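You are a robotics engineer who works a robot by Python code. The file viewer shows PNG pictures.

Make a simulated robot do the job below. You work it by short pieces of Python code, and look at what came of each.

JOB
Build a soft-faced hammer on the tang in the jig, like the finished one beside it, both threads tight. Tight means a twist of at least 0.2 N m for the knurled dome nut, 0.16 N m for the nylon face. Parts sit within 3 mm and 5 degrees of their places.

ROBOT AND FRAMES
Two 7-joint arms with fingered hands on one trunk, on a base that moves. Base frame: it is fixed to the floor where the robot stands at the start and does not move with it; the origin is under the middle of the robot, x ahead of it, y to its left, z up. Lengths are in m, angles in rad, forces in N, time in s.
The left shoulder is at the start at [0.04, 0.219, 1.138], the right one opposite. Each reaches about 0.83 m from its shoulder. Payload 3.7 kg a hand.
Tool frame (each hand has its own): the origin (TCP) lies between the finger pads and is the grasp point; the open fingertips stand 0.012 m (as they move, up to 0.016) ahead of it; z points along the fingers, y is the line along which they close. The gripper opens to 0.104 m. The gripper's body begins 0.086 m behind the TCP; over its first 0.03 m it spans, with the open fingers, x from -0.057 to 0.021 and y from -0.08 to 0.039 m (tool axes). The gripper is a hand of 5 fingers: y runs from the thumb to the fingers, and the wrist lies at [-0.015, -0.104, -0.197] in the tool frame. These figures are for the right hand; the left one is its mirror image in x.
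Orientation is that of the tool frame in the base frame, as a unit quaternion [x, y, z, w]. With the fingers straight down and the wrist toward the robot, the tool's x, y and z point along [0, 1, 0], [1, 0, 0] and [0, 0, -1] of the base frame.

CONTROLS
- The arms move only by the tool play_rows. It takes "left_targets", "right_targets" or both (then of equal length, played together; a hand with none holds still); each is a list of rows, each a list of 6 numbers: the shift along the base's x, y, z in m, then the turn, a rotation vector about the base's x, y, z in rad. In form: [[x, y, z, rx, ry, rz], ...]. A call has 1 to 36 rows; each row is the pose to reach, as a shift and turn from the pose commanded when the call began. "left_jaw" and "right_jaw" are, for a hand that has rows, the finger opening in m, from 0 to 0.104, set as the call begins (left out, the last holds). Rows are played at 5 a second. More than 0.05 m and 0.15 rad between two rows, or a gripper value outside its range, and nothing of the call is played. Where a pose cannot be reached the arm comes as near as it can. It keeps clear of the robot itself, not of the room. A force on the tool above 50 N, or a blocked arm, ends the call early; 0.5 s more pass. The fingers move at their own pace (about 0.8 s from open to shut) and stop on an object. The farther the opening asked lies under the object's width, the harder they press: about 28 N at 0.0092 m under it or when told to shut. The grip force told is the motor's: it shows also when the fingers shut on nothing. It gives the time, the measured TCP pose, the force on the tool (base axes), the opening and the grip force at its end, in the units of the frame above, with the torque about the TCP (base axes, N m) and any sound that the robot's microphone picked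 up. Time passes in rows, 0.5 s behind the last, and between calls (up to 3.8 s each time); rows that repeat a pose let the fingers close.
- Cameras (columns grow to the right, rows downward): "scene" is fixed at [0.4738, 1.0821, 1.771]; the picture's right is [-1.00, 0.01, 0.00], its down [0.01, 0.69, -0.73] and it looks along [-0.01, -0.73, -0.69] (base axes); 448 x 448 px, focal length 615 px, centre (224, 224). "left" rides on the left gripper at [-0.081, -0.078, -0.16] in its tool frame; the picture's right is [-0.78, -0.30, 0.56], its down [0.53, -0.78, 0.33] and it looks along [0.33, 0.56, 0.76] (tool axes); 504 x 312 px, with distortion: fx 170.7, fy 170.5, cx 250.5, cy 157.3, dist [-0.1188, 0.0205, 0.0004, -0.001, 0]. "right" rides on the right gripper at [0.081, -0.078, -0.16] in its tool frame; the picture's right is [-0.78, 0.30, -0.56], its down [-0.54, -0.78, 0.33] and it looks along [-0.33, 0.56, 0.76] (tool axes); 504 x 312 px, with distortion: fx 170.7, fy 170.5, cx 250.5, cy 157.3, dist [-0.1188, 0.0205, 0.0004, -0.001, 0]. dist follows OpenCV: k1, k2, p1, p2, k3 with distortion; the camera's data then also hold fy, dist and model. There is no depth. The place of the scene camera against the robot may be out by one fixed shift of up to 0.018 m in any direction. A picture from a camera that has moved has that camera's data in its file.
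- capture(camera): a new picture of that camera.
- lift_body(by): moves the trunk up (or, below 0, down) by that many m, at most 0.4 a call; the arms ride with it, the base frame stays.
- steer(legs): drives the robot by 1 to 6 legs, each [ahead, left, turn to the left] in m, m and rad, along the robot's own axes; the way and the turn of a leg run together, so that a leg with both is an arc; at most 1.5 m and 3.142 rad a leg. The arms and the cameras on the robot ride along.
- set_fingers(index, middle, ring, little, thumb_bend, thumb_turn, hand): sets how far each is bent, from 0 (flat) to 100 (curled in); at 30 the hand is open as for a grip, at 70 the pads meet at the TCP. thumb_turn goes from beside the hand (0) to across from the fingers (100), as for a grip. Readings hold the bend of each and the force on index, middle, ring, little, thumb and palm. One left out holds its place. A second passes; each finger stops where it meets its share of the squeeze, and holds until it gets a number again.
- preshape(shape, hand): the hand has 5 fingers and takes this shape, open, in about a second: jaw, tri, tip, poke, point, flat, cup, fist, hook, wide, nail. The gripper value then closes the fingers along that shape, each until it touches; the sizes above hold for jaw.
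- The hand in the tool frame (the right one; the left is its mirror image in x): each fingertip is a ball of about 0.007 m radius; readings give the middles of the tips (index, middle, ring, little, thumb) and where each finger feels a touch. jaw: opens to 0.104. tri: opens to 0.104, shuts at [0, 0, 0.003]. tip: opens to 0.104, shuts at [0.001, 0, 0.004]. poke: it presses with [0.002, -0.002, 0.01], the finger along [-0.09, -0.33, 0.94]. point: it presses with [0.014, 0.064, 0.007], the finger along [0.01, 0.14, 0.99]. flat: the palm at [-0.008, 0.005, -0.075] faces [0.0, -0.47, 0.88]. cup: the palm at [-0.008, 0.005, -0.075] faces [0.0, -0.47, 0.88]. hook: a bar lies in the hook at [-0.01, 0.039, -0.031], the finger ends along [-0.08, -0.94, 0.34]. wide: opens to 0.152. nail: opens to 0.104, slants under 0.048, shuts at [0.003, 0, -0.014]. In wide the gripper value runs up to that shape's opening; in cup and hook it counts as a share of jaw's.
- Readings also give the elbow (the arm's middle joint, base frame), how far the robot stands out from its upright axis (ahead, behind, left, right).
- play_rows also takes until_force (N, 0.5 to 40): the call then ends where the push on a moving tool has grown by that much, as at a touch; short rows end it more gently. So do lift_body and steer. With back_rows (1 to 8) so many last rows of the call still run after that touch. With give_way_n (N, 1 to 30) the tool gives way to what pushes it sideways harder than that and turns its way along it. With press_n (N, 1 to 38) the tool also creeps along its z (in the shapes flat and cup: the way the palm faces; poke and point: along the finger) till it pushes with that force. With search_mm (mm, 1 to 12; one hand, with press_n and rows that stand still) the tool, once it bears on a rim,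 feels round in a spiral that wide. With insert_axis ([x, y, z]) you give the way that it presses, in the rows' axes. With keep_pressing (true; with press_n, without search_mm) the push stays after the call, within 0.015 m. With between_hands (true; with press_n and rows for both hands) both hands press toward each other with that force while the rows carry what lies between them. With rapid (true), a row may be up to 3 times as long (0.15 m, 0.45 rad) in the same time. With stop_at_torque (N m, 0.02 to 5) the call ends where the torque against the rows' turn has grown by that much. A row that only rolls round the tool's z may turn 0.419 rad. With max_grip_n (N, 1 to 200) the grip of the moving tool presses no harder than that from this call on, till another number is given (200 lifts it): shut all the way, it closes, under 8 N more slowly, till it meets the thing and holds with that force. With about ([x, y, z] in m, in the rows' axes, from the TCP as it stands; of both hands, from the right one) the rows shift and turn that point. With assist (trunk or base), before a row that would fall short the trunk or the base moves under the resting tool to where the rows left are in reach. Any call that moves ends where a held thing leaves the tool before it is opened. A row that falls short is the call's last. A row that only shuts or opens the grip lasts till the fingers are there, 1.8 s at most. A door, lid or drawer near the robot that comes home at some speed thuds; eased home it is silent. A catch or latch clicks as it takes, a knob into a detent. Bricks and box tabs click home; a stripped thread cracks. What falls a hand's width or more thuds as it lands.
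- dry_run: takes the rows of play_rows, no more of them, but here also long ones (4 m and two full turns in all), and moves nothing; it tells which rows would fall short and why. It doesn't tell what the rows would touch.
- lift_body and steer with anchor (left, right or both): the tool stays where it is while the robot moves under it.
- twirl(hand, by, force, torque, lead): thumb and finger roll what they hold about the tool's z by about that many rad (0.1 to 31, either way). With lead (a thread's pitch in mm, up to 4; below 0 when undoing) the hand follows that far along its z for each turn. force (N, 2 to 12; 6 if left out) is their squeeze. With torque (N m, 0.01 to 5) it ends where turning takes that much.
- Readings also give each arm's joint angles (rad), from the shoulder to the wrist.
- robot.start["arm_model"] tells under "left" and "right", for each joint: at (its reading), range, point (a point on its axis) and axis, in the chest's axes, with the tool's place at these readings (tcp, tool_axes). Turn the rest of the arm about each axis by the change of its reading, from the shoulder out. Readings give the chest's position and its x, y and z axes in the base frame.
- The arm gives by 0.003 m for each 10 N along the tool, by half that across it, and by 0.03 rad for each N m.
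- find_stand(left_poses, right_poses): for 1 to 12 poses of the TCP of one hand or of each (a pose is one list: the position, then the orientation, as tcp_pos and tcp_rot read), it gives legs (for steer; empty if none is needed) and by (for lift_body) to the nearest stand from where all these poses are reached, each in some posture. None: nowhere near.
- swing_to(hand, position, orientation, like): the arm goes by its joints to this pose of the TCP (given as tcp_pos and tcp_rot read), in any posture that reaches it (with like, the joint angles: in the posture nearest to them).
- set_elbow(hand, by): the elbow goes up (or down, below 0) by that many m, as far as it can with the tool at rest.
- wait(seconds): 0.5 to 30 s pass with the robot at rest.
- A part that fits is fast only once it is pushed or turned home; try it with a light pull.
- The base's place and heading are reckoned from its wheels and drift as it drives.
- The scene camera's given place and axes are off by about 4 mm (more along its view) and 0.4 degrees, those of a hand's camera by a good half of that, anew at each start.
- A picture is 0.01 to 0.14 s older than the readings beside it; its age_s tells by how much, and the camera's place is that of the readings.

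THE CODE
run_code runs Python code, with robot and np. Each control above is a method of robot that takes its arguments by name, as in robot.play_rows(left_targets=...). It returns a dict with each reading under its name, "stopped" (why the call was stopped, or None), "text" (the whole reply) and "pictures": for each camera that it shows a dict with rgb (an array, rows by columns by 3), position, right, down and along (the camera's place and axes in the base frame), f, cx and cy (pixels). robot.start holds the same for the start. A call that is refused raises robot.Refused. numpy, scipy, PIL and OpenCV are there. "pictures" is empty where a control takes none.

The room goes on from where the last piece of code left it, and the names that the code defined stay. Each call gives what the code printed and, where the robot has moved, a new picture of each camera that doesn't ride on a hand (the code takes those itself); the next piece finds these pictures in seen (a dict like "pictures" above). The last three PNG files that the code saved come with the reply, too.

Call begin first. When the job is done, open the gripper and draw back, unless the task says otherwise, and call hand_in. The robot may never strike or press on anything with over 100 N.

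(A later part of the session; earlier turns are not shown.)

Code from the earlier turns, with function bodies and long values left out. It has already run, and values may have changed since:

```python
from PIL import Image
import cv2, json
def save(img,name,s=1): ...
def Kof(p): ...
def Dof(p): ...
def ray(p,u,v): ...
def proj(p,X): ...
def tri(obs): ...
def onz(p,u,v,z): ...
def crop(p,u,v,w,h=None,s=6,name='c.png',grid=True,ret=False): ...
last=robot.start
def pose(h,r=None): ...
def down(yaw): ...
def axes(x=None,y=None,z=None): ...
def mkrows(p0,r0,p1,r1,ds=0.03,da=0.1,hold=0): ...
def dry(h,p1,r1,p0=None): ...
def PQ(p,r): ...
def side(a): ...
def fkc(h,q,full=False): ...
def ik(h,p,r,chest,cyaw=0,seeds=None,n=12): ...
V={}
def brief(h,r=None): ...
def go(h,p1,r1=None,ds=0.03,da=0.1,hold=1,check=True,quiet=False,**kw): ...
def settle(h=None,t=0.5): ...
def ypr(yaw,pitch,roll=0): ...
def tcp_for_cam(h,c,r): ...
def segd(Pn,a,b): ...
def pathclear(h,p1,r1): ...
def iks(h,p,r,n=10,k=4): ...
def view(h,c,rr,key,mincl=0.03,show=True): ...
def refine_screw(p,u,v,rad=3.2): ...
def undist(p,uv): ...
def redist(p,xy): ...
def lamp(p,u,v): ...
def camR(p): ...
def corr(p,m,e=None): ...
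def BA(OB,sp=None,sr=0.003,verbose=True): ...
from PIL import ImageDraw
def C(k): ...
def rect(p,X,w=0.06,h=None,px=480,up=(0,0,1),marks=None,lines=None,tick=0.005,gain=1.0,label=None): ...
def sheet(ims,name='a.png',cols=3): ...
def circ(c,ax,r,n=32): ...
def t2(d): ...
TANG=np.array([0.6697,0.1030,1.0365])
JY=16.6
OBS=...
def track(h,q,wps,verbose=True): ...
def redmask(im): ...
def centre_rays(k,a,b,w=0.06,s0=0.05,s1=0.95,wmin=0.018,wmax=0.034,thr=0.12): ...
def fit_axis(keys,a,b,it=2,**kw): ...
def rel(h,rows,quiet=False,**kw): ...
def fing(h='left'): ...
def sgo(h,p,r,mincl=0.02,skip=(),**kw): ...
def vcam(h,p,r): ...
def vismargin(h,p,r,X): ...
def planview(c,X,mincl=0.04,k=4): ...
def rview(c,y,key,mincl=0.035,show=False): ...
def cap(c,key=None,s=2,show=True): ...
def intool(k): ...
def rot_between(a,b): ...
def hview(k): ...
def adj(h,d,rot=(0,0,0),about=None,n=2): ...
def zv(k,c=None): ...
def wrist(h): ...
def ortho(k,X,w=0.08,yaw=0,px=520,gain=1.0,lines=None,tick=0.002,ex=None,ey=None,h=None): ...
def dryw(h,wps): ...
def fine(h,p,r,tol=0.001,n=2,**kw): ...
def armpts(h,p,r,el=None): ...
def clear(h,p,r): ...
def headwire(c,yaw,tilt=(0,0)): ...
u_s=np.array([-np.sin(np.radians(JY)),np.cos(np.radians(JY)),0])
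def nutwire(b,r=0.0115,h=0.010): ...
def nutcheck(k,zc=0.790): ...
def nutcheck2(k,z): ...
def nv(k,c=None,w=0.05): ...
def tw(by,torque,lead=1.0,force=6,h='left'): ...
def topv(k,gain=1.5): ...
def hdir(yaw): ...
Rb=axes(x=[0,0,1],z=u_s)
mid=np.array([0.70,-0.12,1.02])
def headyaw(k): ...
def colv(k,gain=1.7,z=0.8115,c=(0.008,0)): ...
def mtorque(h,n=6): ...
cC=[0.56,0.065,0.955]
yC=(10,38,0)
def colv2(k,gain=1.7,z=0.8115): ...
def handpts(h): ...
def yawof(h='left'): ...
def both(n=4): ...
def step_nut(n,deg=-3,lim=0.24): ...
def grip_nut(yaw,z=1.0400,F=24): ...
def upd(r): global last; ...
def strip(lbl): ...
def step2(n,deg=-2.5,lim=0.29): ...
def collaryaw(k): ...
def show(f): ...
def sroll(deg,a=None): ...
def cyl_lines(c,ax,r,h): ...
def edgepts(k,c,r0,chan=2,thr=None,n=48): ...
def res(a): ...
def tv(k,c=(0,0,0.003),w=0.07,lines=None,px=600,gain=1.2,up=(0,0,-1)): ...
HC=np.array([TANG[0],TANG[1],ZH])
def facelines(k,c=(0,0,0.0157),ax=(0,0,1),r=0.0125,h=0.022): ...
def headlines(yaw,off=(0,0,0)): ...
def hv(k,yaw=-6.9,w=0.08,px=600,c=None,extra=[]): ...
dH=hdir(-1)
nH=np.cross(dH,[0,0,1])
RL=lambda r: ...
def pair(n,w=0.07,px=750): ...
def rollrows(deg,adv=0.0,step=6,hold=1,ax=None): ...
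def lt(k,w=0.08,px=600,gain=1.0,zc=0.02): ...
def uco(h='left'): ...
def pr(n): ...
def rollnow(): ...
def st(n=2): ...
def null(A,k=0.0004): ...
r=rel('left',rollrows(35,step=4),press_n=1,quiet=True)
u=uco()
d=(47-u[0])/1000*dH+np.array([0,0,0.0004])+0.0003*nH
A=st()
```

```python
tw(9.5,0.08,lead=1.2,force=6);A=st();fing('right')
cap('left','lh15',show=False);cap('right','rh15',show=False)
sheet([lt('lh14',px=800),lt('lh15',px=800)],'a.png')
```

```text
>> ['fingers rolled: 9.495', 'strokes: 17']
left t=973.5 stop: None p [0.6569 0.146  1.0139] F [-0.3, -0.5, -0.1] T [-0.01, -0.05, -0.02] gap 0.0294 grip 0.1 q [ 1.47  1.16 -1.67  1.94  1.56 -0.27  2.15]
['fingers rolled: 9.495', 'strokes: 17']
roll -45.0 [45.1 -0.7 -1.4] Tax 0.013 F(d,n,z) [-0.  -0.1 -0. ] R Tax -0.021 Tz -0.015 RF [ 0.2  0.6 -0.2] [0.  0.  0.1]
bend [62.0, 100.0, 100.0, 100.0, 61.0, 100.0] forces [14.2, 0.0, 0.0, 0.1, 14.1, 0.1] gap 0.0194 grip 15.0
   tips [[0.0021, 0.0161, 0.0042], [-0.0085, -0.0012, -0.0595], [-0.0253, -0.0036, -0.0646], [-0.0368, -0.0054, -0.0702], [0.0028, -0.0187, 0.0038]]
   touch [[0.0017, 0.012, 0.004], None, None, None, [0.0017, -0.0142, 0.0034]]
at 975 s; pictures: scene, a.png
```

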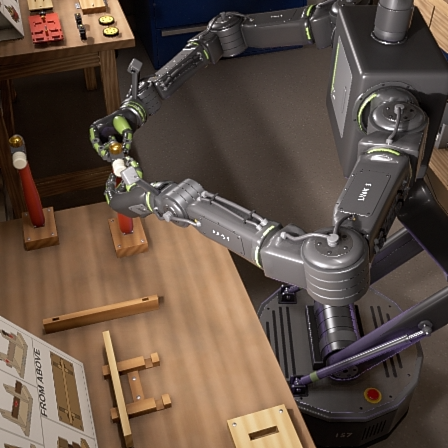

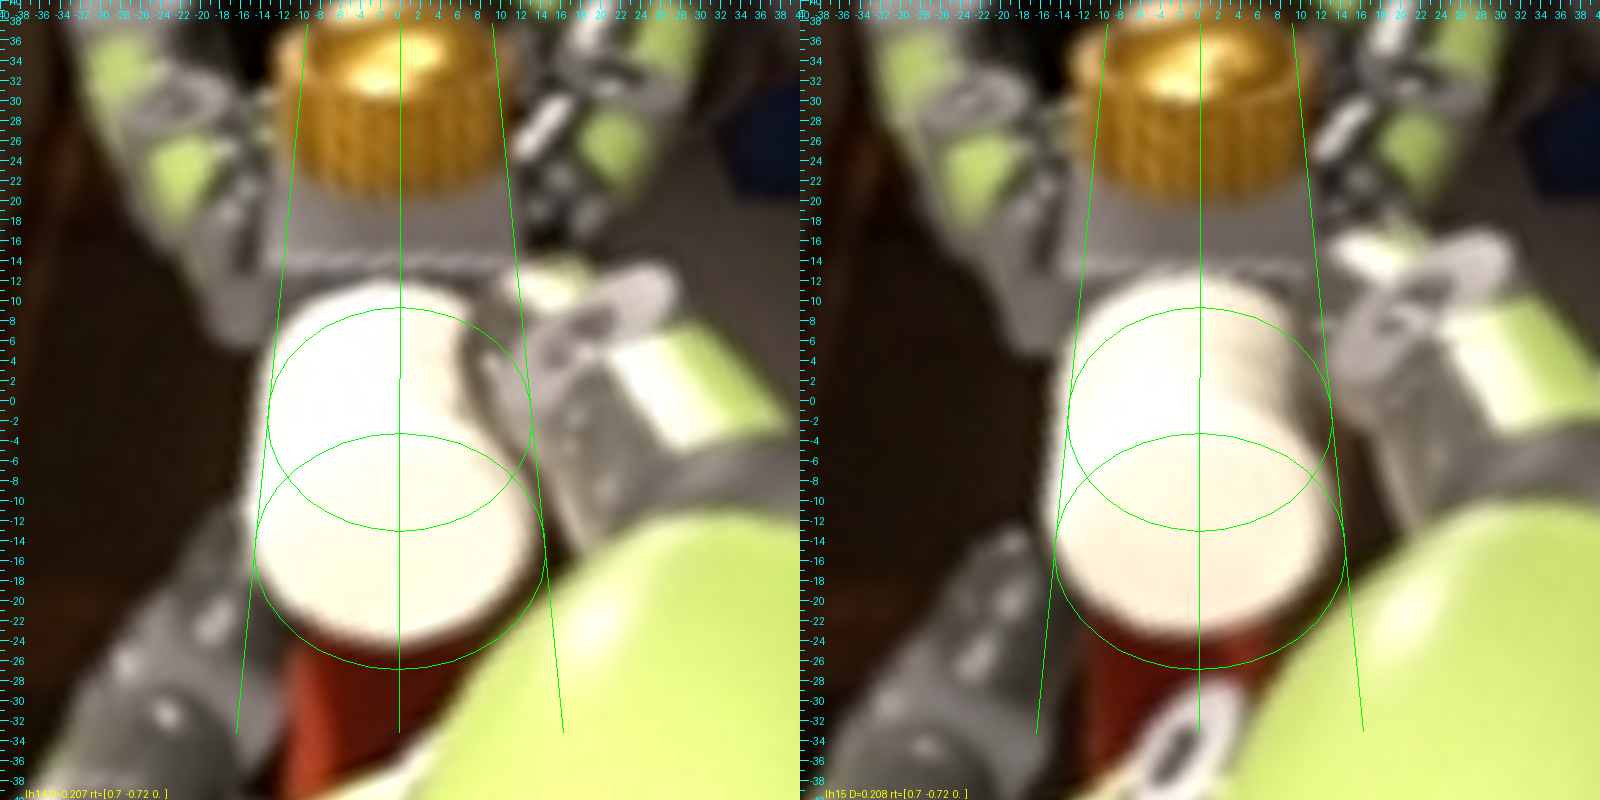

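```python
tw(6.3,0.08,lead=0.5,force=6);A=st();fing('right')
cap('left','lh16',show=False);cap('right','rh16',show=False)
def prof(k):
    p=intool(k);zs=np.arange(-30,45,0.1)/1000
    # profile along the top line of the face (camera side), in tool z
    e=np.array([-0.7203,-0.6937,0])*0.013
    uv=proj(p,np.array([[-0.0007,0.0007,0]])+e+zs[:,None]*np.array([0,0,1])).astype(np.float32)
    b=cv2.remap(p['rgb'].astype(np.float32),uv[None,:,0],uv[None,:,1],cv2.INTER_CUBIC)[0]
    return zs,b
sheet([lt('lh15',px=800),lt('lh16',px=800)],'a.png')
```

```text
>> ['fingers rolled: 6.144', 'strokes: 12']
left t=1009.7 stop: the twist at the wrist rose to the torque asked for p [0.6566 0.1462 1.0141] F [0.7, 0.4, -0.2] T [0.01, 0.01, 0.0] gap 0.0407 grip 0.0 q [ 1.47  1.17 -1.67  1.94  1.55 -0.27  2.15]
['fingers rolled: 6.144', 'strokes: 12']
roll -44.9 [45.1 -1.1 -1.4] Tax -0.023 F(d,n,z) [-0.1 -0.   0.1] R Tax -0.046 Tz -0.005 RF [-0.2  0.5  1.5] [0.2 0.1 0. ]
bend [62.0, 100.0, 100.0, 100.0, 62.0, 100.0] forces [14.6, 0.0, 0.0, 0.1, 14.2, 0.1] gap 0.0194 grip 14.8
   tips [[0.0006, 0.0163, 0.0045], [-0.0085, -0.0012, -0.0595], [-0.0253, -0.0036, -0.0646], [-0.0368, -0.0054, -0.0702], [0.0028, -0.0187, 0.0038]]
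   touch [[0.0011, 0.0127, 0.0035], None, None, None, [0.0022, -0.0146, 0.0025]]
at 1011 s; pictures: scene, a.png
```

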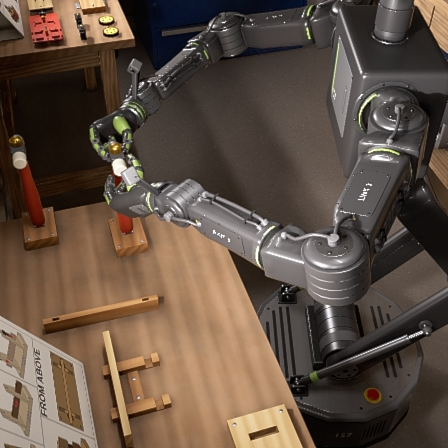

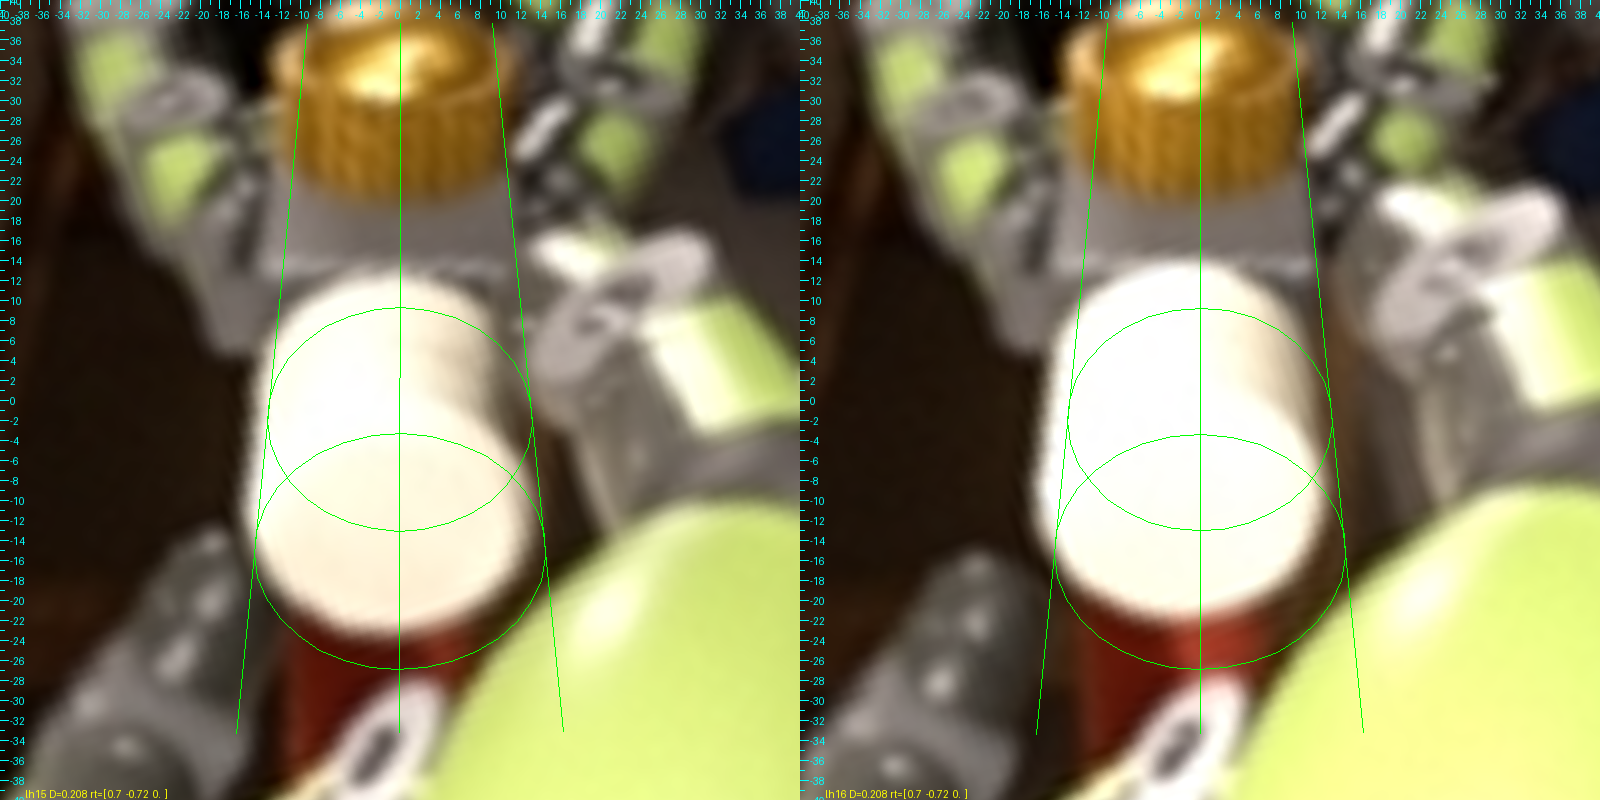

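```python
rel('left',[list(0.008*i*dH) for i in range(1,6)],quiet=True);print(uco())
upd(robot.preshape(shape='tri',hand='left'))
rel('left',[[0,0,0]]*4,jaw=0.04,quiet=True)
def goto_u(tu,n=6,**kw):
    u=uco();e=(np.array(tu)-u)/1000;d=e[0]*dH+e[1]*nH+np.array([0,0,e[2]])
    rel('left',[list(d*i/n) for i in range(1,n+1)]+[list(d)],quiet=True,**kw);print(uco(),last['stopped'])
goto_u([62,0,0]);goto_u([43.5,0,0],until_force=2.5)
settle();cap('left','lh17',show=False);cap('right','rh17',show=False);pr(17);fing()
```

```text
[85.9  0.6 -1.8]
[62.4 -0.2 -0.7] None
[42.8 -1.6  1.5] None
bend [54.0, 55.0, 95.0, 96.0, 55.0, 100.0] forces [0.1, 0.1, 0.0, 0.0, 0.0, 0.0] gap 0.0399 grip 0.0
   tips [[-0.0087, 0.0263, 0.0042], [0.0093, 0.0264, 0.004], [0.0246, -0.0081, -0.0548], [0.0379, -0.009, -0.0622], [-0.0002, -0.028, 0.0031]]
   touch None
at 1019 s; pictures: scene, a.png
```

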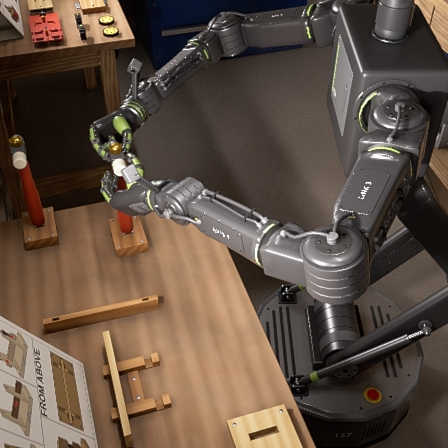

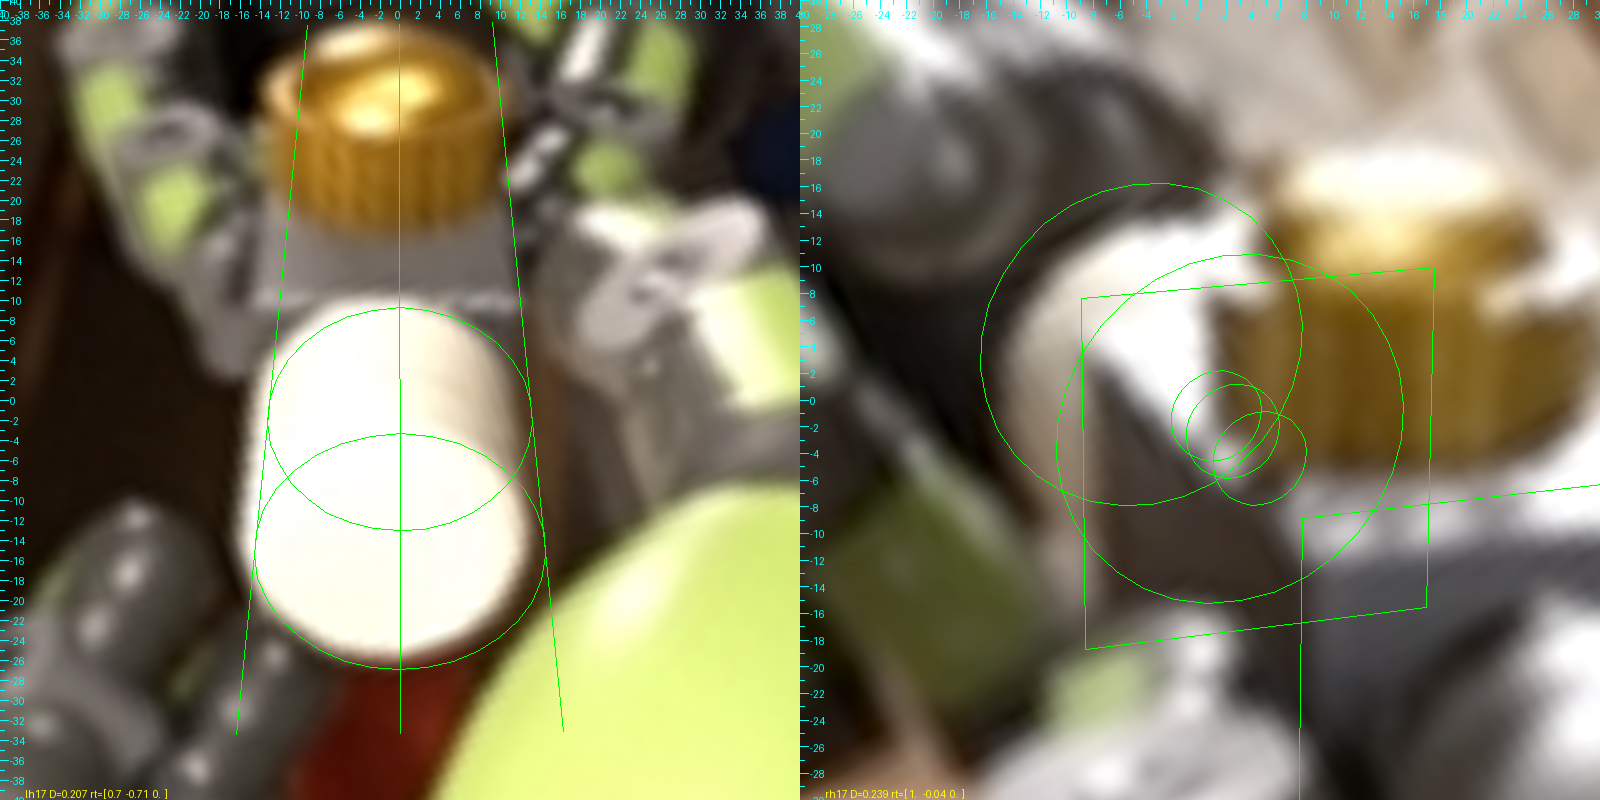

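```python
rel('left',[list(0.0009*nH)]*2,quiet=True)
rel('left',[[0,0,0]]*3,jaw=0.030,max_grip_n=8,quiet=True)
rel('left',[[0,0,0]]*5,jaw=0.014,max_grip_n=8,quiet=True);fing();A=st();A=null(A)
rel('left',[[0,0,0]]*4,jaw=0.005,max_grip_n=22,quiet=True);fing();A=st(3)
```

```text
bend [63.0, 62.0, 100.0, 100.0, 62.0, 100.0] forces [3.1, 3.8, 0.0, 0.0, 6.2, 0.1] gap 0.0207 grip 7.6
   tips [[-0.0077, 0.0168, 0.0032], [0.0085, 0.0187, 0.0039], [0.0249, -0.006, -0.0646], [0.0364, -0.0073, -0.0689], [-0.0001, -0.0168, 0.0026]]
   touch [[-0.0063, 0.0121, 0.0024], [0.0071, 0.0129, 0.0032], None, None, [-0.0008, -0.011, 0.0037]]
roll -44.9 [42.  -0.2  0.9] Tax -0.012 F(d,n,z) [-0.6  0.1 -0.1] R Tax -0.008 Tz -0.030 RF [0.1 0.4 2.1] [3.1 3.8 6.2]
roll -44.9 [42.  -0.2  0.9] Tax -0.012 F(d,n,z) [-0.5  0.1 -0.3] R Tax 0.025 Tz 0.000 RF [0.2 0.2 2.6] [2.9 3.8 6.2]
bend [63.0, 63.0, 100.0, 100.0, 64.0, 100.0] forces [9.6, 9.5, 0.0, 0.0, 19.2, 0.0] gap 0.0179 grip 21.9
   tips [[-0.0082, 0.0155, 0.0049], [0.0102, 0.0172, 0.0034], [0.0249, -0.0035, -0.0657], [0.0367, -0.0061, -0.0703], [0.0001, -0.0161, 0.0026]]
   touch [[-0.0069, 0.0118, 0.0043], [0.0081, 0.0134, 0.003], None, None, [0.0002, -0.0108, 0.0037]]
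roll -44.9 [41.9 -0.2  1.1] Tax -0.024 F(d,n,z) [-0.3  0.2  0.6] R Tax 0.011 Tz -0.010 RF [0.2 0.3 2.8] [ 9.7  9.3 19.4]
at 1027 s; pictures: scene
```

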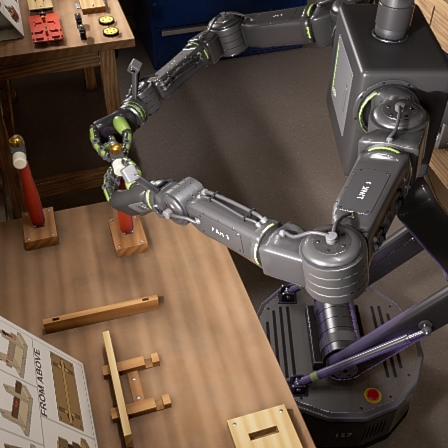

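```python
def step_face(n,deg=4,lim=0.2,m=4):
    for i in range(n):
        r=rel('left',rollrows(deg,step=2),quiet=True);A=st(m)
        t=[x for x in (last.get('left_touch') or []) if x is not None]
        snd=[l for l in r['text'].split('\n') if 'sound' in l.lower() or 'hear' in l.lower()]
        if snd: print(snd)
        if A[:3]@dH>lim or r['stopped'] or len(t)<3 or max(x[2] for x in t)>0.007 or np.linalg.norm(A[3:6])>5 or snd: break
    fing();fing('right')
step_face(6)
cap('left','lh18',show=False);cap('right','rh18',show=False);pr(18)
```

```text
roll -41.2 [41.8 -0.3  1.1] Tax 0.022 F(d,n,z) [-0.5 -0.1  0.2] R Tax -0.007 Tz -0.048 RF [0.2 0.3 2.5] [ 9.2 10.5 20.6]
roll -37.5 [42.5  0.6  1.3] Tax 0.117 F(d,n,z) [-1.7 -1.  -0.2] R Tax -0.001 Tz -0.030 RF [1.  0.9 2.5] [ 8.1 12.3 19.3]
roll -33.4 [42.1  0.4  1.6] Tax 0.187 F(d,n,z) [-1.9 -2.   0.1] R Tax 0.020 Tz -0.060 RF [1.2 1.3 2.7] [ 8.4 15.2 21. ]
roll -29.8 [42.6  0.2  1.8] Tax 0.209 F(d,n,z) [-1.9 -1.   0.6] R Tax -0.002 Tz -0.043 RF [1.5 0.8 2.7] [ 8.8 14.6 21.4]
bend [64.0, 63.0, 100.0, 100.0, 63.0, 100.0] forces [8.8, 14.6, 0.0, 0.0, 21.4, 0.0] gap 0.0176 grip 21.9
   tips [[-0.0086, 0.0156, 0.0046], [0.0089, 0.016, 0.0041], [0.0249, -0.0035, -0.0657], [0.0367, -0.0061, -0.0703], [-0.0003, -0.0153, 0.002]]
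   touch [[-0.0063, 0.0123, 0.003], [0.0072, 0.0131, 0.0032], None, None, [0.0, -0.0109, 0.0026]]
bend [62.0, 100.0, 100.0, 100.0, 62.0, 100.0] forces [14.8, 0.1, 0.0, 0.0, 14.3, 0.1] gap 0.0184 grip 15.5
   tips [[0.0013, 0.0157, 0.0041], [-0.0085, -0.0012, -0.0595], [-0.0253, -0.0036, -0.0646], [-0.0368, -0.0054, -0.0702], [0.0008, -0.0193, 0.0027]]
   touch [[0.0012, 0.0121, 0.0033], None, None, None, [0.0007, -0.0138, 0.0032]]
at 1038 s; pictures: scene, a.png
```

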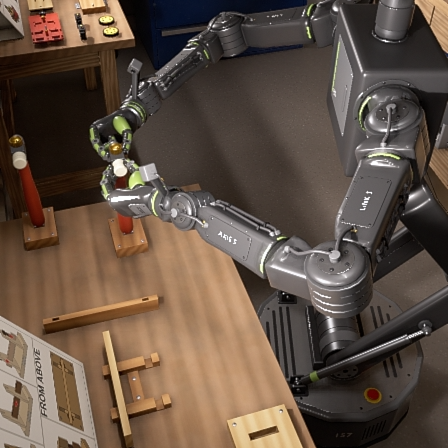

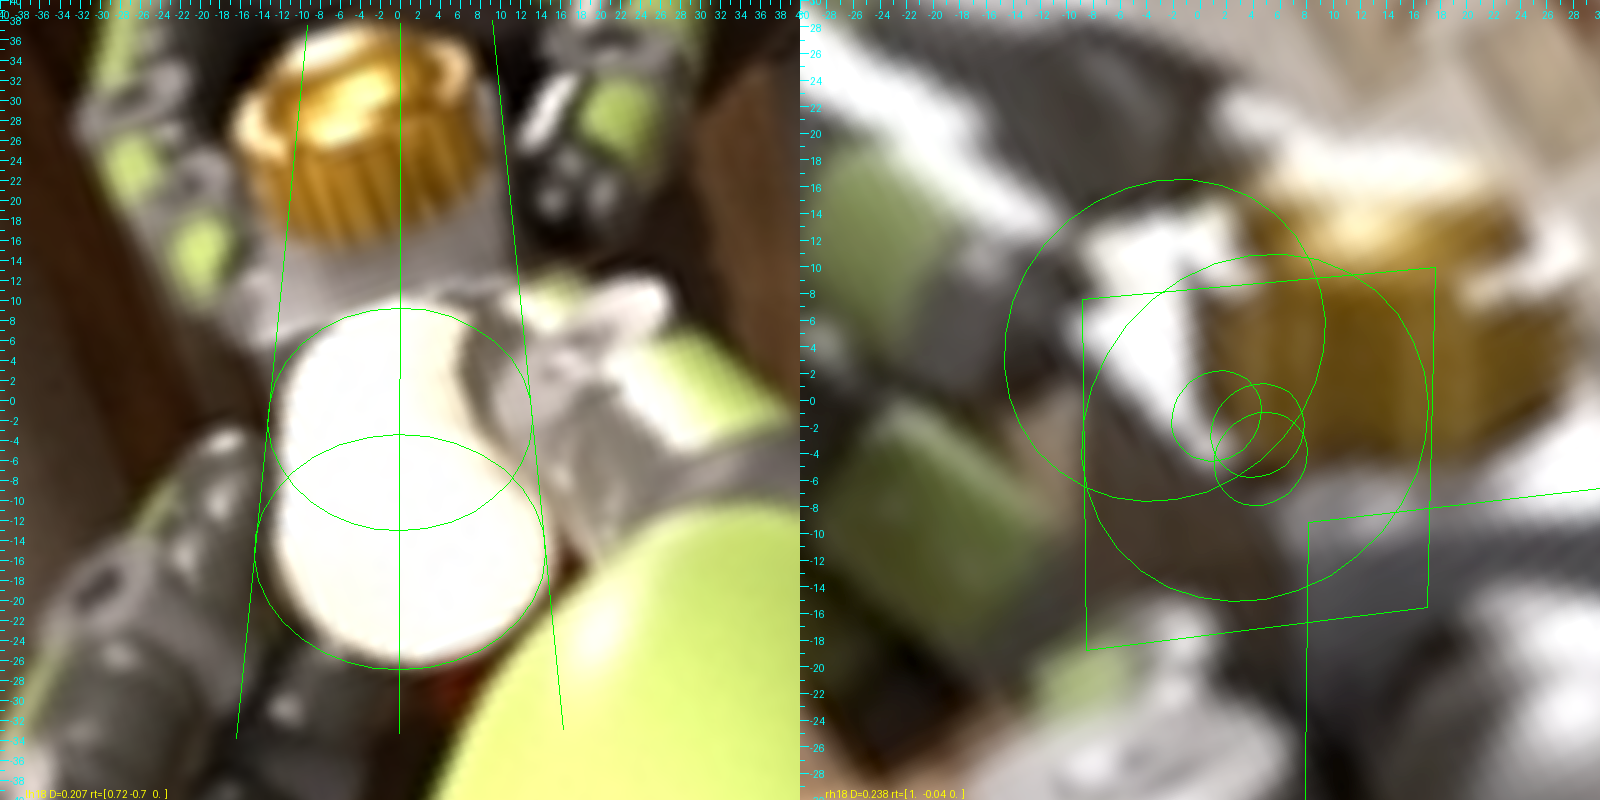

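```python
A=st(12)
```

```text
roll -29.8 [42.6  0.2  1.7] Tax 0.208 F(d,n,z) [-1.9 -1.1  0.9] R Tax 0.000 Tz -0.047 RF [1.6 0.5 2.7] [ 8.8 14.4 21.1]
at 1044 s; pictures: scene
```

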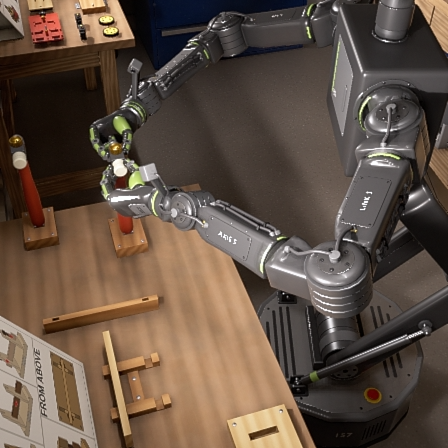

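```python
step_face(2,deg=3,lim=0.225,m=6)
```

```text
roll -26.7 [42.5  0.1  1.3] Tax 0.246 F(d,n,z) [-2.  -1.3  0.4] R Tax 0.010 Tz -0.050 RF [1.5 0.4 3. ] [ 8.4 13.6 21.1]
bend [65.0, 64.0, 100.0, 100.0, 63.0, 100.0] forces [8.4, 13.6, 0.1, 0.0, 21.1, 0.0] gap 0.0176 grip 21.9
   tips [[-0.0102, 0.0147, 0.004], [0.009, 0.0158, 0.0035], [0.0249, -0.0035, -0.0657], [0.0367, -0.0061, -0.0703], [0.0004, -0.0152, 0.0028]]
   touch [[-0.0076, 0.011, 0.0037], [0.0066, 0.0115, 0.0036], None, None, [-0.0002, -0.0118, 0.0019]]
bend [62.0, 100.0, 100.0, 100.0, 61.0, 100.0] forces [15.3, 0.1, 0.0, 0.0, 15.0, 0.0] gap 0.0188 grip 14.7
   tips [[0.001, 0.0173, 0.0037], [-0.0085, -0.0012, -0.0595], [-0.0253, -0.0036, -0.0646], [-0.0368, -0.0054, -0.0702], [-0.0005, -0.0179, 0.0038]]
   touch [[0.001, 0.0132, 0.0039], None, None, None, [-0.0003, -0.0131, 0.0033]]
at 1048 s; pictures: scene
```

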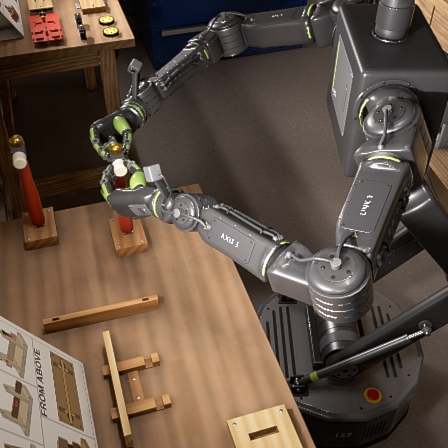

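```python
rel('left',[[0,0,0]]*4,jaw=0.042,quiet=True);fing();st(2)
rel('left',[list(0.008*i*dH) for i in range(1,8)],quiet=True);print(uco())
rel('right',[[0,0,0.001]]*2,quiet=True);st(3)
rel('right',[[0,0,0]]*4,jaw=0.044,quiet=True);fing('right')
rel('right',[list(-0.01*i*u_s) for i in range(1,10)])
settle();cap('left','lh19',show=False);cap('right','rh19',show=False)
sheet([lt('lh19',px=700,zc=0.07,w=0.1),rect('rh19',HC,0.1,px=700,lines=headlines(-1),marks=[],gain=1.3,tick=0.002)],'a.png')
for k in ('r62','rs','r63','l74','l75'): print(k,C(k)['position'],V[k][k[0].upper()][0],V[k][k[0].upper()][1].as_quat().round(3))
```

```text
bend [54.0, 54.0, 95.0, 96.0, 54.0, 100.0] forces [0.0, 0.1, 0.0, 0.0, 0.0, 0.0] gap 0.0428 grip 0.1
   tips [[-0.0081, 0.0286, 0.0034], [0.0084, 0.0281, 0.0044], [0.0256, -0.0071, -0.0559], [0.0361, -0.0082, -0.0615], [0.0002, -0.0296, 0.0023]]
   touch None
roll -26.3 [43.3 -0.1  0.1] Tax -0.014 F(d,n,z) [0.1 0.3 0.1] R Tax 0.037 Tz -0.045 RF [-0.2  0.   3. ] [0.1 0.  0.1]
[98.8  1.3  2.1]
roll -26.3 [98.5  1.1  2.1] Tax -0.008 F(d,n,z) [-0.1 -0.1 -0.1] R Tax 0.001 Tz -0.027 RF [0.3 0.2 2.2] [0.  0.1 0. ]
bend [53.0, 93.0, 95.0, 96.0, 52.0, 100.0] forces [0.1, 0.3, 0.0, 0.1, 0.0, 0.1] gap 0.0442 grip 0.0
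   tips [[-0.0002, 0.0292, 0.0046], [-0.0093, -0.0031, -0.0476], [-0.025, -0.0068, -0.0552], [-0.0364, -0.0088, -0.0619], [0.0001, -0.0308, 0.0031]]
   touch None
right t=1059.0 stop: None p [0.7007 0.0009 1.0151] F [-1.2, 0.3, -0.4] T [0.01, -0.02, -0.03] gap 0.0442 grip 0.1 q [ 1.28  0.59 -1.57  1.23  0.17  0.61  2.72]
r62 [ 0.6043 -0.0005  1.0436] [0.7821 0.0709 1.0466] [0.324 0.779 0.496 0.203]
rs [ 0.6043 -0.0003  1.0436] [0.782  0.0711 1.0466] [0.324 0.779 0.496 0.203]
r63 [0.5642 0.0628 0.9548] [0.7321 0.0129 0.8763] [0.61  0.724 0.247 0.208]
l74 [0.6293 0.003  1.1938] [0.6709 0.1042 1.0387] [ 0.559  0.829  0.    -0.001]
l75 [0.5896 0.0928 1.2313] [0.6644 0.1712 1.0741] [ 0.706  0.708 -0.002 -0.003]
at 1060 s; pictures: scene, a.png
```

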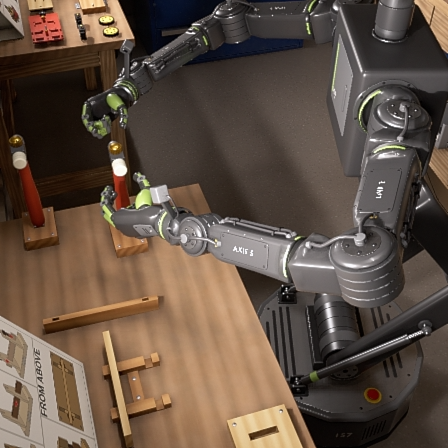

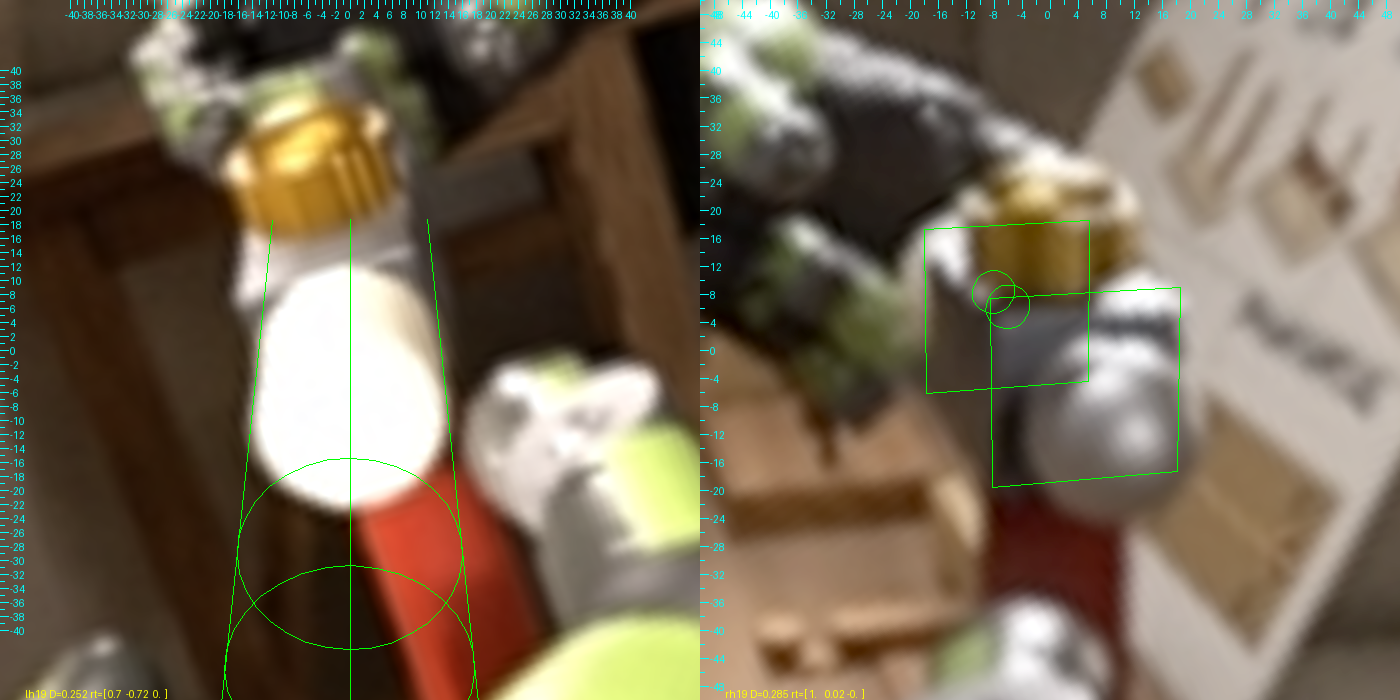

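```python
OBS['head']=(HC+0.04*u_s,HC-0.035*u_s,0.018)
sgo('right',pose('right')[0]-0.03*u_s,Rb)
sgo('right',mid,ypr(50,75))
rview([0.52,0.04,1.015],(15,65,0),'rq3',mincl=0.025)
sheet([nv(k,c=HC+0.005*u_s+[0,0,0.005],w=0.11) for k in ('rq1','rq3')],'a.png')
```

```text
{'tang': 0.092, 'ref': 0.133, 'refhead': 0.122, 'jig': 0.175, 'head': 0.055, 'board': 0.43, 'bar': 0.368, 'table': 0.165, 'other': 0.192}
right t=1060.5 stop: None p [ 0.7069 -0.0269  1.0151] F [1.0, 1.1, -0.3] T [0.0, 0.0, 0.0] gap 0.0442 grip 0.0 q [ 1.29  0.63 -1.58  1.21  0.17  0.65  2.74]
    err mm [-2.3  0.7 -0.1] deg [ 0.02 -0.11 -0.16]
{'tang': 0.113, 'ref': 0.146, 'refhead': 0.132, 'jig': 0.189, 'head': 0.076, 'board': 0.451, 'bar': 0.387, 'table': 0.136, 'other': 0.214}
right t=1065.1 stop: None p [ 0.7032 -0.1214  1.0183] F [-0.6, 0.0, -0.6] T [0.01, -0.02, -0.03] gap 0.0442 grip 0.1 q [ 0.54  0.68 -0.56  1.6  -0.19  0.46  1.14]
    err mm [ 3.2 -1.4 -1.7] deg [-0.16  0.2  -0.16]
{'tang': 0.077, 'ref': 0.136, 'refhead': 0.134, 'jig': 0.183, 'head': 0.041, 'board': 0.421, 'bar': 0.297, 'table': 0.137, 'other': 0.141}
at 1068 s; pictures: scene, a.png
```

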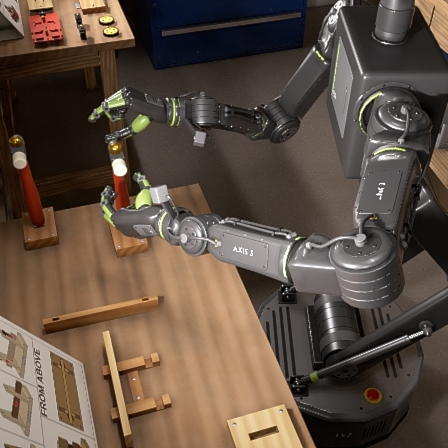

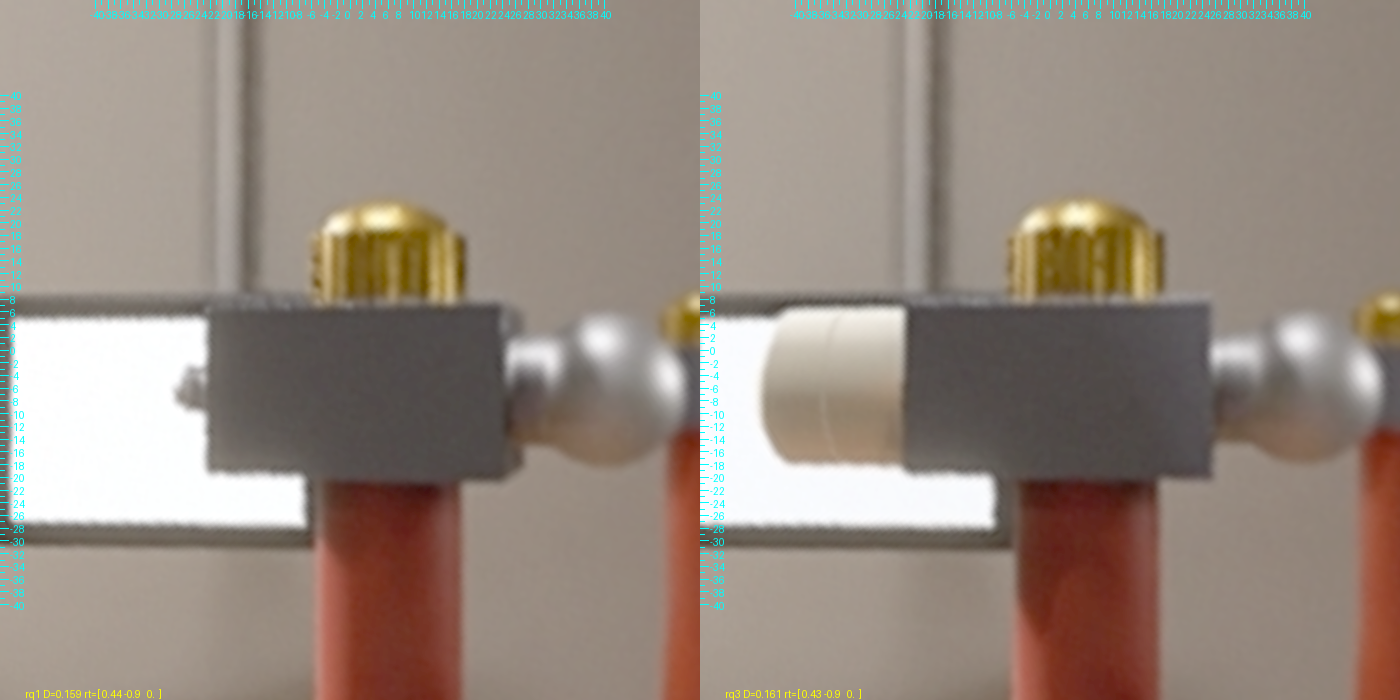

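```python
def nutc(k,z=1.0345):
    # lateral centre of the nut from its yellow outline
    p=C(k);c=np.array([TANG[0],TANG[1],z]);a=c-p['position'];a[2]=0;a/=np.linalg.norm(a);rt=np.cross(a,[0,0,1])
    s=np.arange(-18,18,0.05)/1000;acc=0
    for dz in np.arange(-0.003,0.0031,0.001):
        uv=proj(p,c+[0,0,dz]+s[:,None]*rt).astype(np.float32)
        b=cv2.remap(p['rgb'].astype(np.float32),uv[None,:,0],uv[None,:,1],cv2.INTER_CUBIC)[0]
        acc=acc+(b[:,0]-b[:,2])/(b[:,0]+b[:,2]+1)
    acc/=7;m=acc>(acc[:30].mean()+0.15);return c+rt*(s[m][0]+s[m][-1])/2,(s[m][-1]-s[m][0])/2,a
def unwrap(k,z0=1.030,z1=1.039,r=0.0118):
    c,rr,a=nutc(k);p=C(k);a0=np.degrees(np.arctan2(-a[1],-a[0]))
    th=np.arange(120,290,0.25);zs=np.linspace(z1,z0,60)
    G=np.stack([c[0]+r*np.cos(np.radians(th))[None]+0*zs[:,None],c[1]+r*np.sin(np.radians(th))[None]+0*zs[:,None],zs[:,None]+0*th[None]],-1)
    uv=proj(p,G.reshape(-1,3)).reshape(60,-1,2).astype(np.float32)
    im=cv2.remap(p['rgb'].astype(np.uint8),uv[...,0],uv[...,1],cv2.INTER_CUBIC)
    print(k,((c-TANG)*1000).round(1),round(rr*1000,1),round(a0%360,1));return th,im
ims=[];P_={}
for k in ('rq1','rq2','rr0','rr90','rq3'):
    th,im=unwrap(k);P_[k]=im[...,0].astype(float).mean(0)
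    im=Image.fromarray((255*(im/255.)**0.6).astype(np.uint8)).resize((1360,140));d=ImageDraw.Draw(im)
    for t in range(120,290,10): d.line([((t-120)*8,0),((t-120)*8,8)],fill=(0,255,255));d.text(((t-120)*8,8),str(t),fill=(0,255,255))
    d.text((5,120),k,fill=(255,255,0));ims.append(im)
sheet(ims,'a.png',1)
```

```text
rq1 [ 0.5 -1.  -2. ] 12.2 204.2
rq2 [ 0.2 -0.4 -2. ] 12.2 203.9
rr0 [ 0.1 -0.3 -2. ] 12.3 203.9
rr90 [ 0.2 -0.5 -2. ] 12.3 204.0
rq3 [ 0.3 -0.6 -2. ] 12.5 203.5
at 1068 s; pictures: a.png
```

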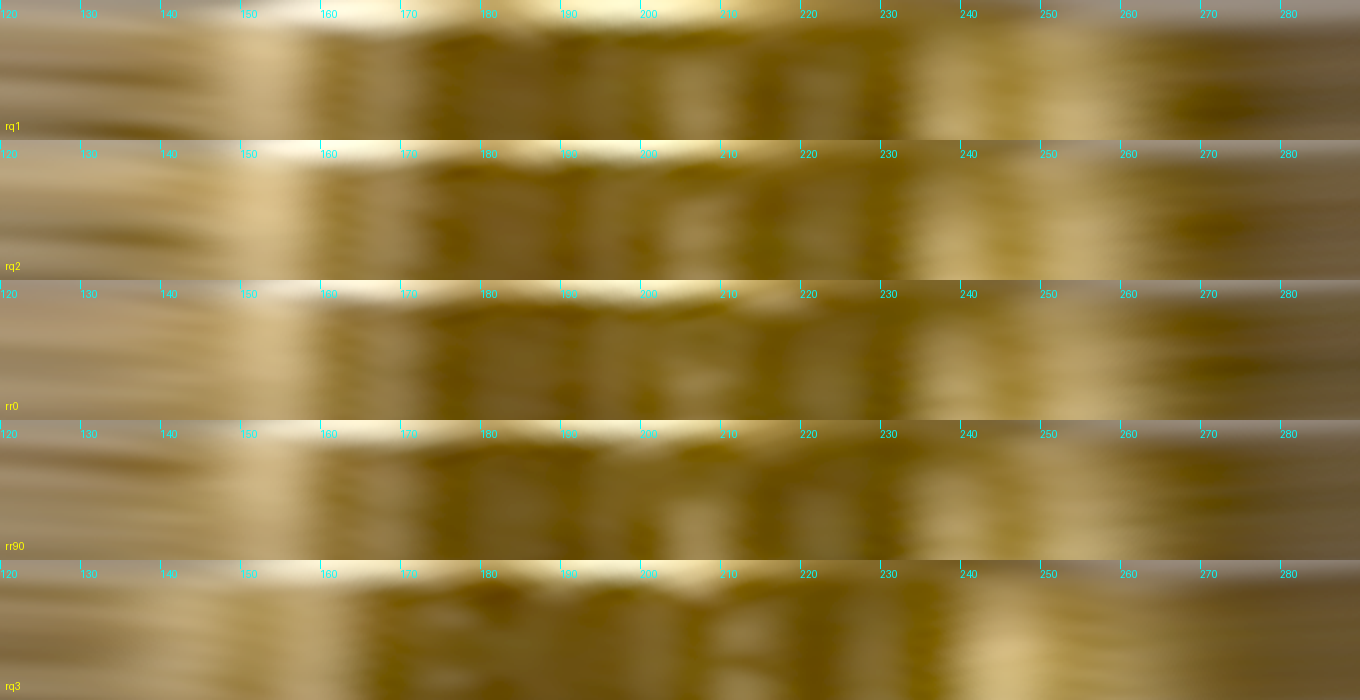

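```python
print(cC,yC)
rview([0.52,0.03,0.99],(10,55,0),'rq4',mincl=0.025)
rview(cC,yC,'rq5',mincl=0.025)
print(collaryaw('r63'),collaryaw('rq5'))
sheet([ortho(k,[TANG[0],TANG[1],0.8115],0.05,JY-90,800,gain=1.8,tick=0.001) for k in ('r63','rq5')],'a.png')
```

```text
[0.56, 0.065, 0.955] (10, 38, 0)
{'tang': 0.078, 'ref': 0.139, 'refhead': 0.136, 'jig': 0.144, 'head': 0.044, 'board': 0.422, 'bar': 0.29, 'table': 0.155, 'other': 0.143}
{'tang': 0.066, 'ref': 0.11, 'refhead': 0.137, 'jig': 0.064, 'head': 0.052, 'board': 0.382, 'bar': 0.237, 'table': 0.074, 'other': 0.116}
(-2.03, 14.2, 0.1) (1.05, 13.44, 0.07)
at 1072 s; pictures: scene, a.png
```

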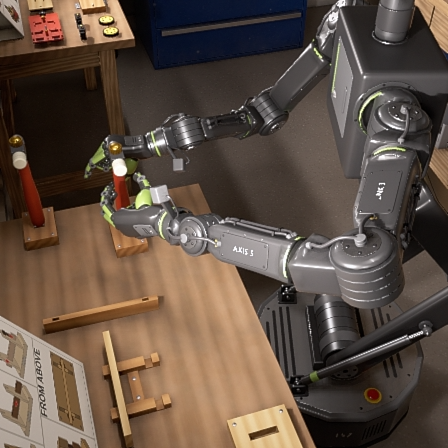

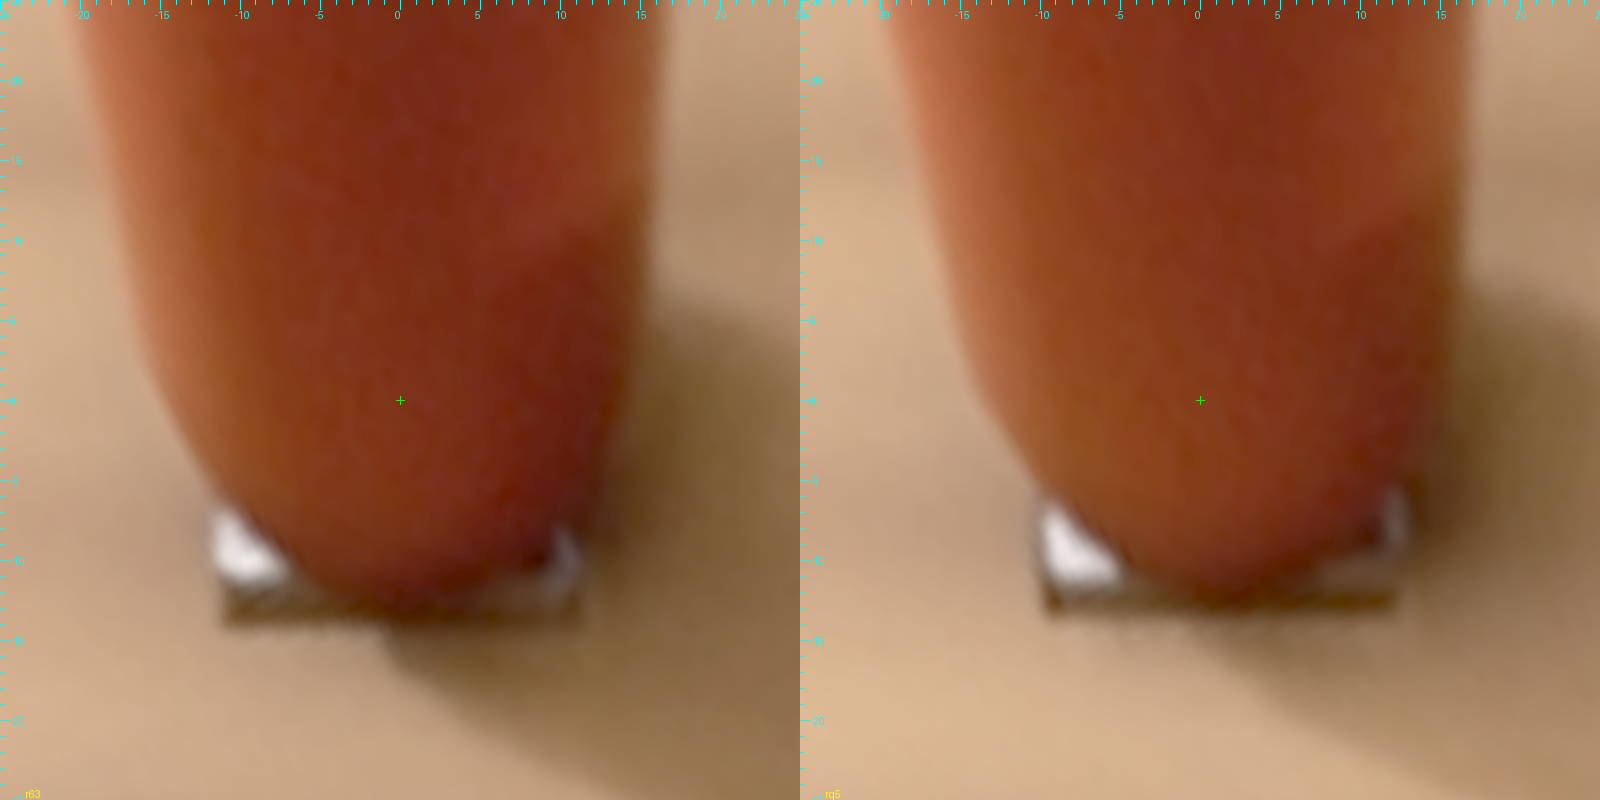

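```python
ims=[]
for k in V:
    if k[0] not in 'lr' or k.startswith(('lh','rh','lf','rr','lr','rq','rf')): continue
    p=C(k);X=np.array([TANG[0],TANG[1],1.02]);v=X-p['position'];D=np.linalg.norm(v)
    if D>0.23 or (v@p['along'])/D<0.55: continue
    u=proj(p,X)[0]
    if not(15<u[0]<490 and 15<u[1]<300): continue
    ims.append((k,D))
print([(k,round(D,2)) for k,D in ims])
sheet([rect(k,[TANG[0],TANG[1],1.015],0.07,px=300,gain=1.6,marks=[]) for k,D in ims[:30]],'a.png',6)
```

```text
[('r2', np.float64(0.21)), ('r3', np.float64(0.13)), ('r5', np.float64(0.21)), ('r6', np.float64(0.16)), ('r7', np.float64(0.14)), ('r14', np.float64(0.18)), ('r17', np.float64(0.18)), ('r18', np.float64(0.18)), ('r19', np.float64(0.18)), ('r20', np.float64(0.18)), ('r21', np.float64(0.18)), ('r22', np.float64(0.18)), ('r23', np.float64(0.18)), ('r24', np.float64(0.22)), ('r25', np.float64(0.22)), ('r26', np.float64(0.22)), ('r27', np.float64(0.22)), ('r30', np.float64(0.15)), ('r31', np.float64(0.15)), ('r32', np.float64(0.15)), ('l37', np.float64(0.23)), ('r33', np.float64(0.15)), ('r34', np.float64(0.15)), ('l45', np.float64(0.23)), ('r35', np.float64(0.22)), ('r36', np.float64(0.22)), ('r37', np.float64(0.14)), ('r38', np.float64(0.14)), ('r39', np.float64(0.14)), ('r40', np.float64(0.14)), ('r41', np.float64(0.14)), ('r42', np.float64(0.14)), ('r43', np.float64(0.13)), ('l46', np.float64(0.23)), ('l47', np.float64(0.23)), ('l48', np.float64(0.23)), ('l49', np.float64(0.23)), ('l50', np.float64(0.23)), ('l51', np.float64(0.23)), ('l53', np.float64(0.19)), ('l54', np.float64(0.19)), ('l55', np.float64(0.23)), ('r48', np.float64(0.14)), ('r49', np.float64(0.14)), ('l56', np.float64(0.22)), ('r50', np.float64(0.14)), ('l57', np.float64(0.21)), ('r51', np.float64(0.14)), ('l58', np.float64(0.21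)), ('r52', np.float64(0.14)), ('l59', np.float64(0.21)), ('rt1', np.float64(0.14)), ('rt3', np.float64(0.14)), ('rt5', np.float64(0.14)), ('rt7', np.float64(0.14)), ('r53', np.float64(0.14)), ('l60', np.float64(0.21)), ('l61', np.float64(0.23)), ('l62', np.float64(0.23)), ('l63', np.float64(0.23)), ('l64', np.float64(0.23)), ('l65', np.float64(0.23)), ('r55', np.float64(0.2)), ('l66', np.float64(0.21)), ('r56', np.float64(0.2)), ('l67', np.float64(0.21)), ('r57', np.float64(0.2)), ('l68', np.float64(0.21)), ('r58', np.float64(0.2)), ('l69', np.float64(0.21)), ('l70', np.float64(0.23)), ('r59', np.float64(0.12)), ('l71', np.float64(0.21)), ('r60', np.float64(0.2)), ('l72', np.float64(0.21)), ('l73', np.float64(0.21)), ('r61', np.float64(0.2)), ('l74', np.float64(0.2)), ('r62', np.float64(0.12)), ('rs', np.float64(0.12)), ('l75', np.float64(0.23))]
at 1072 s; pictures: a.png
```

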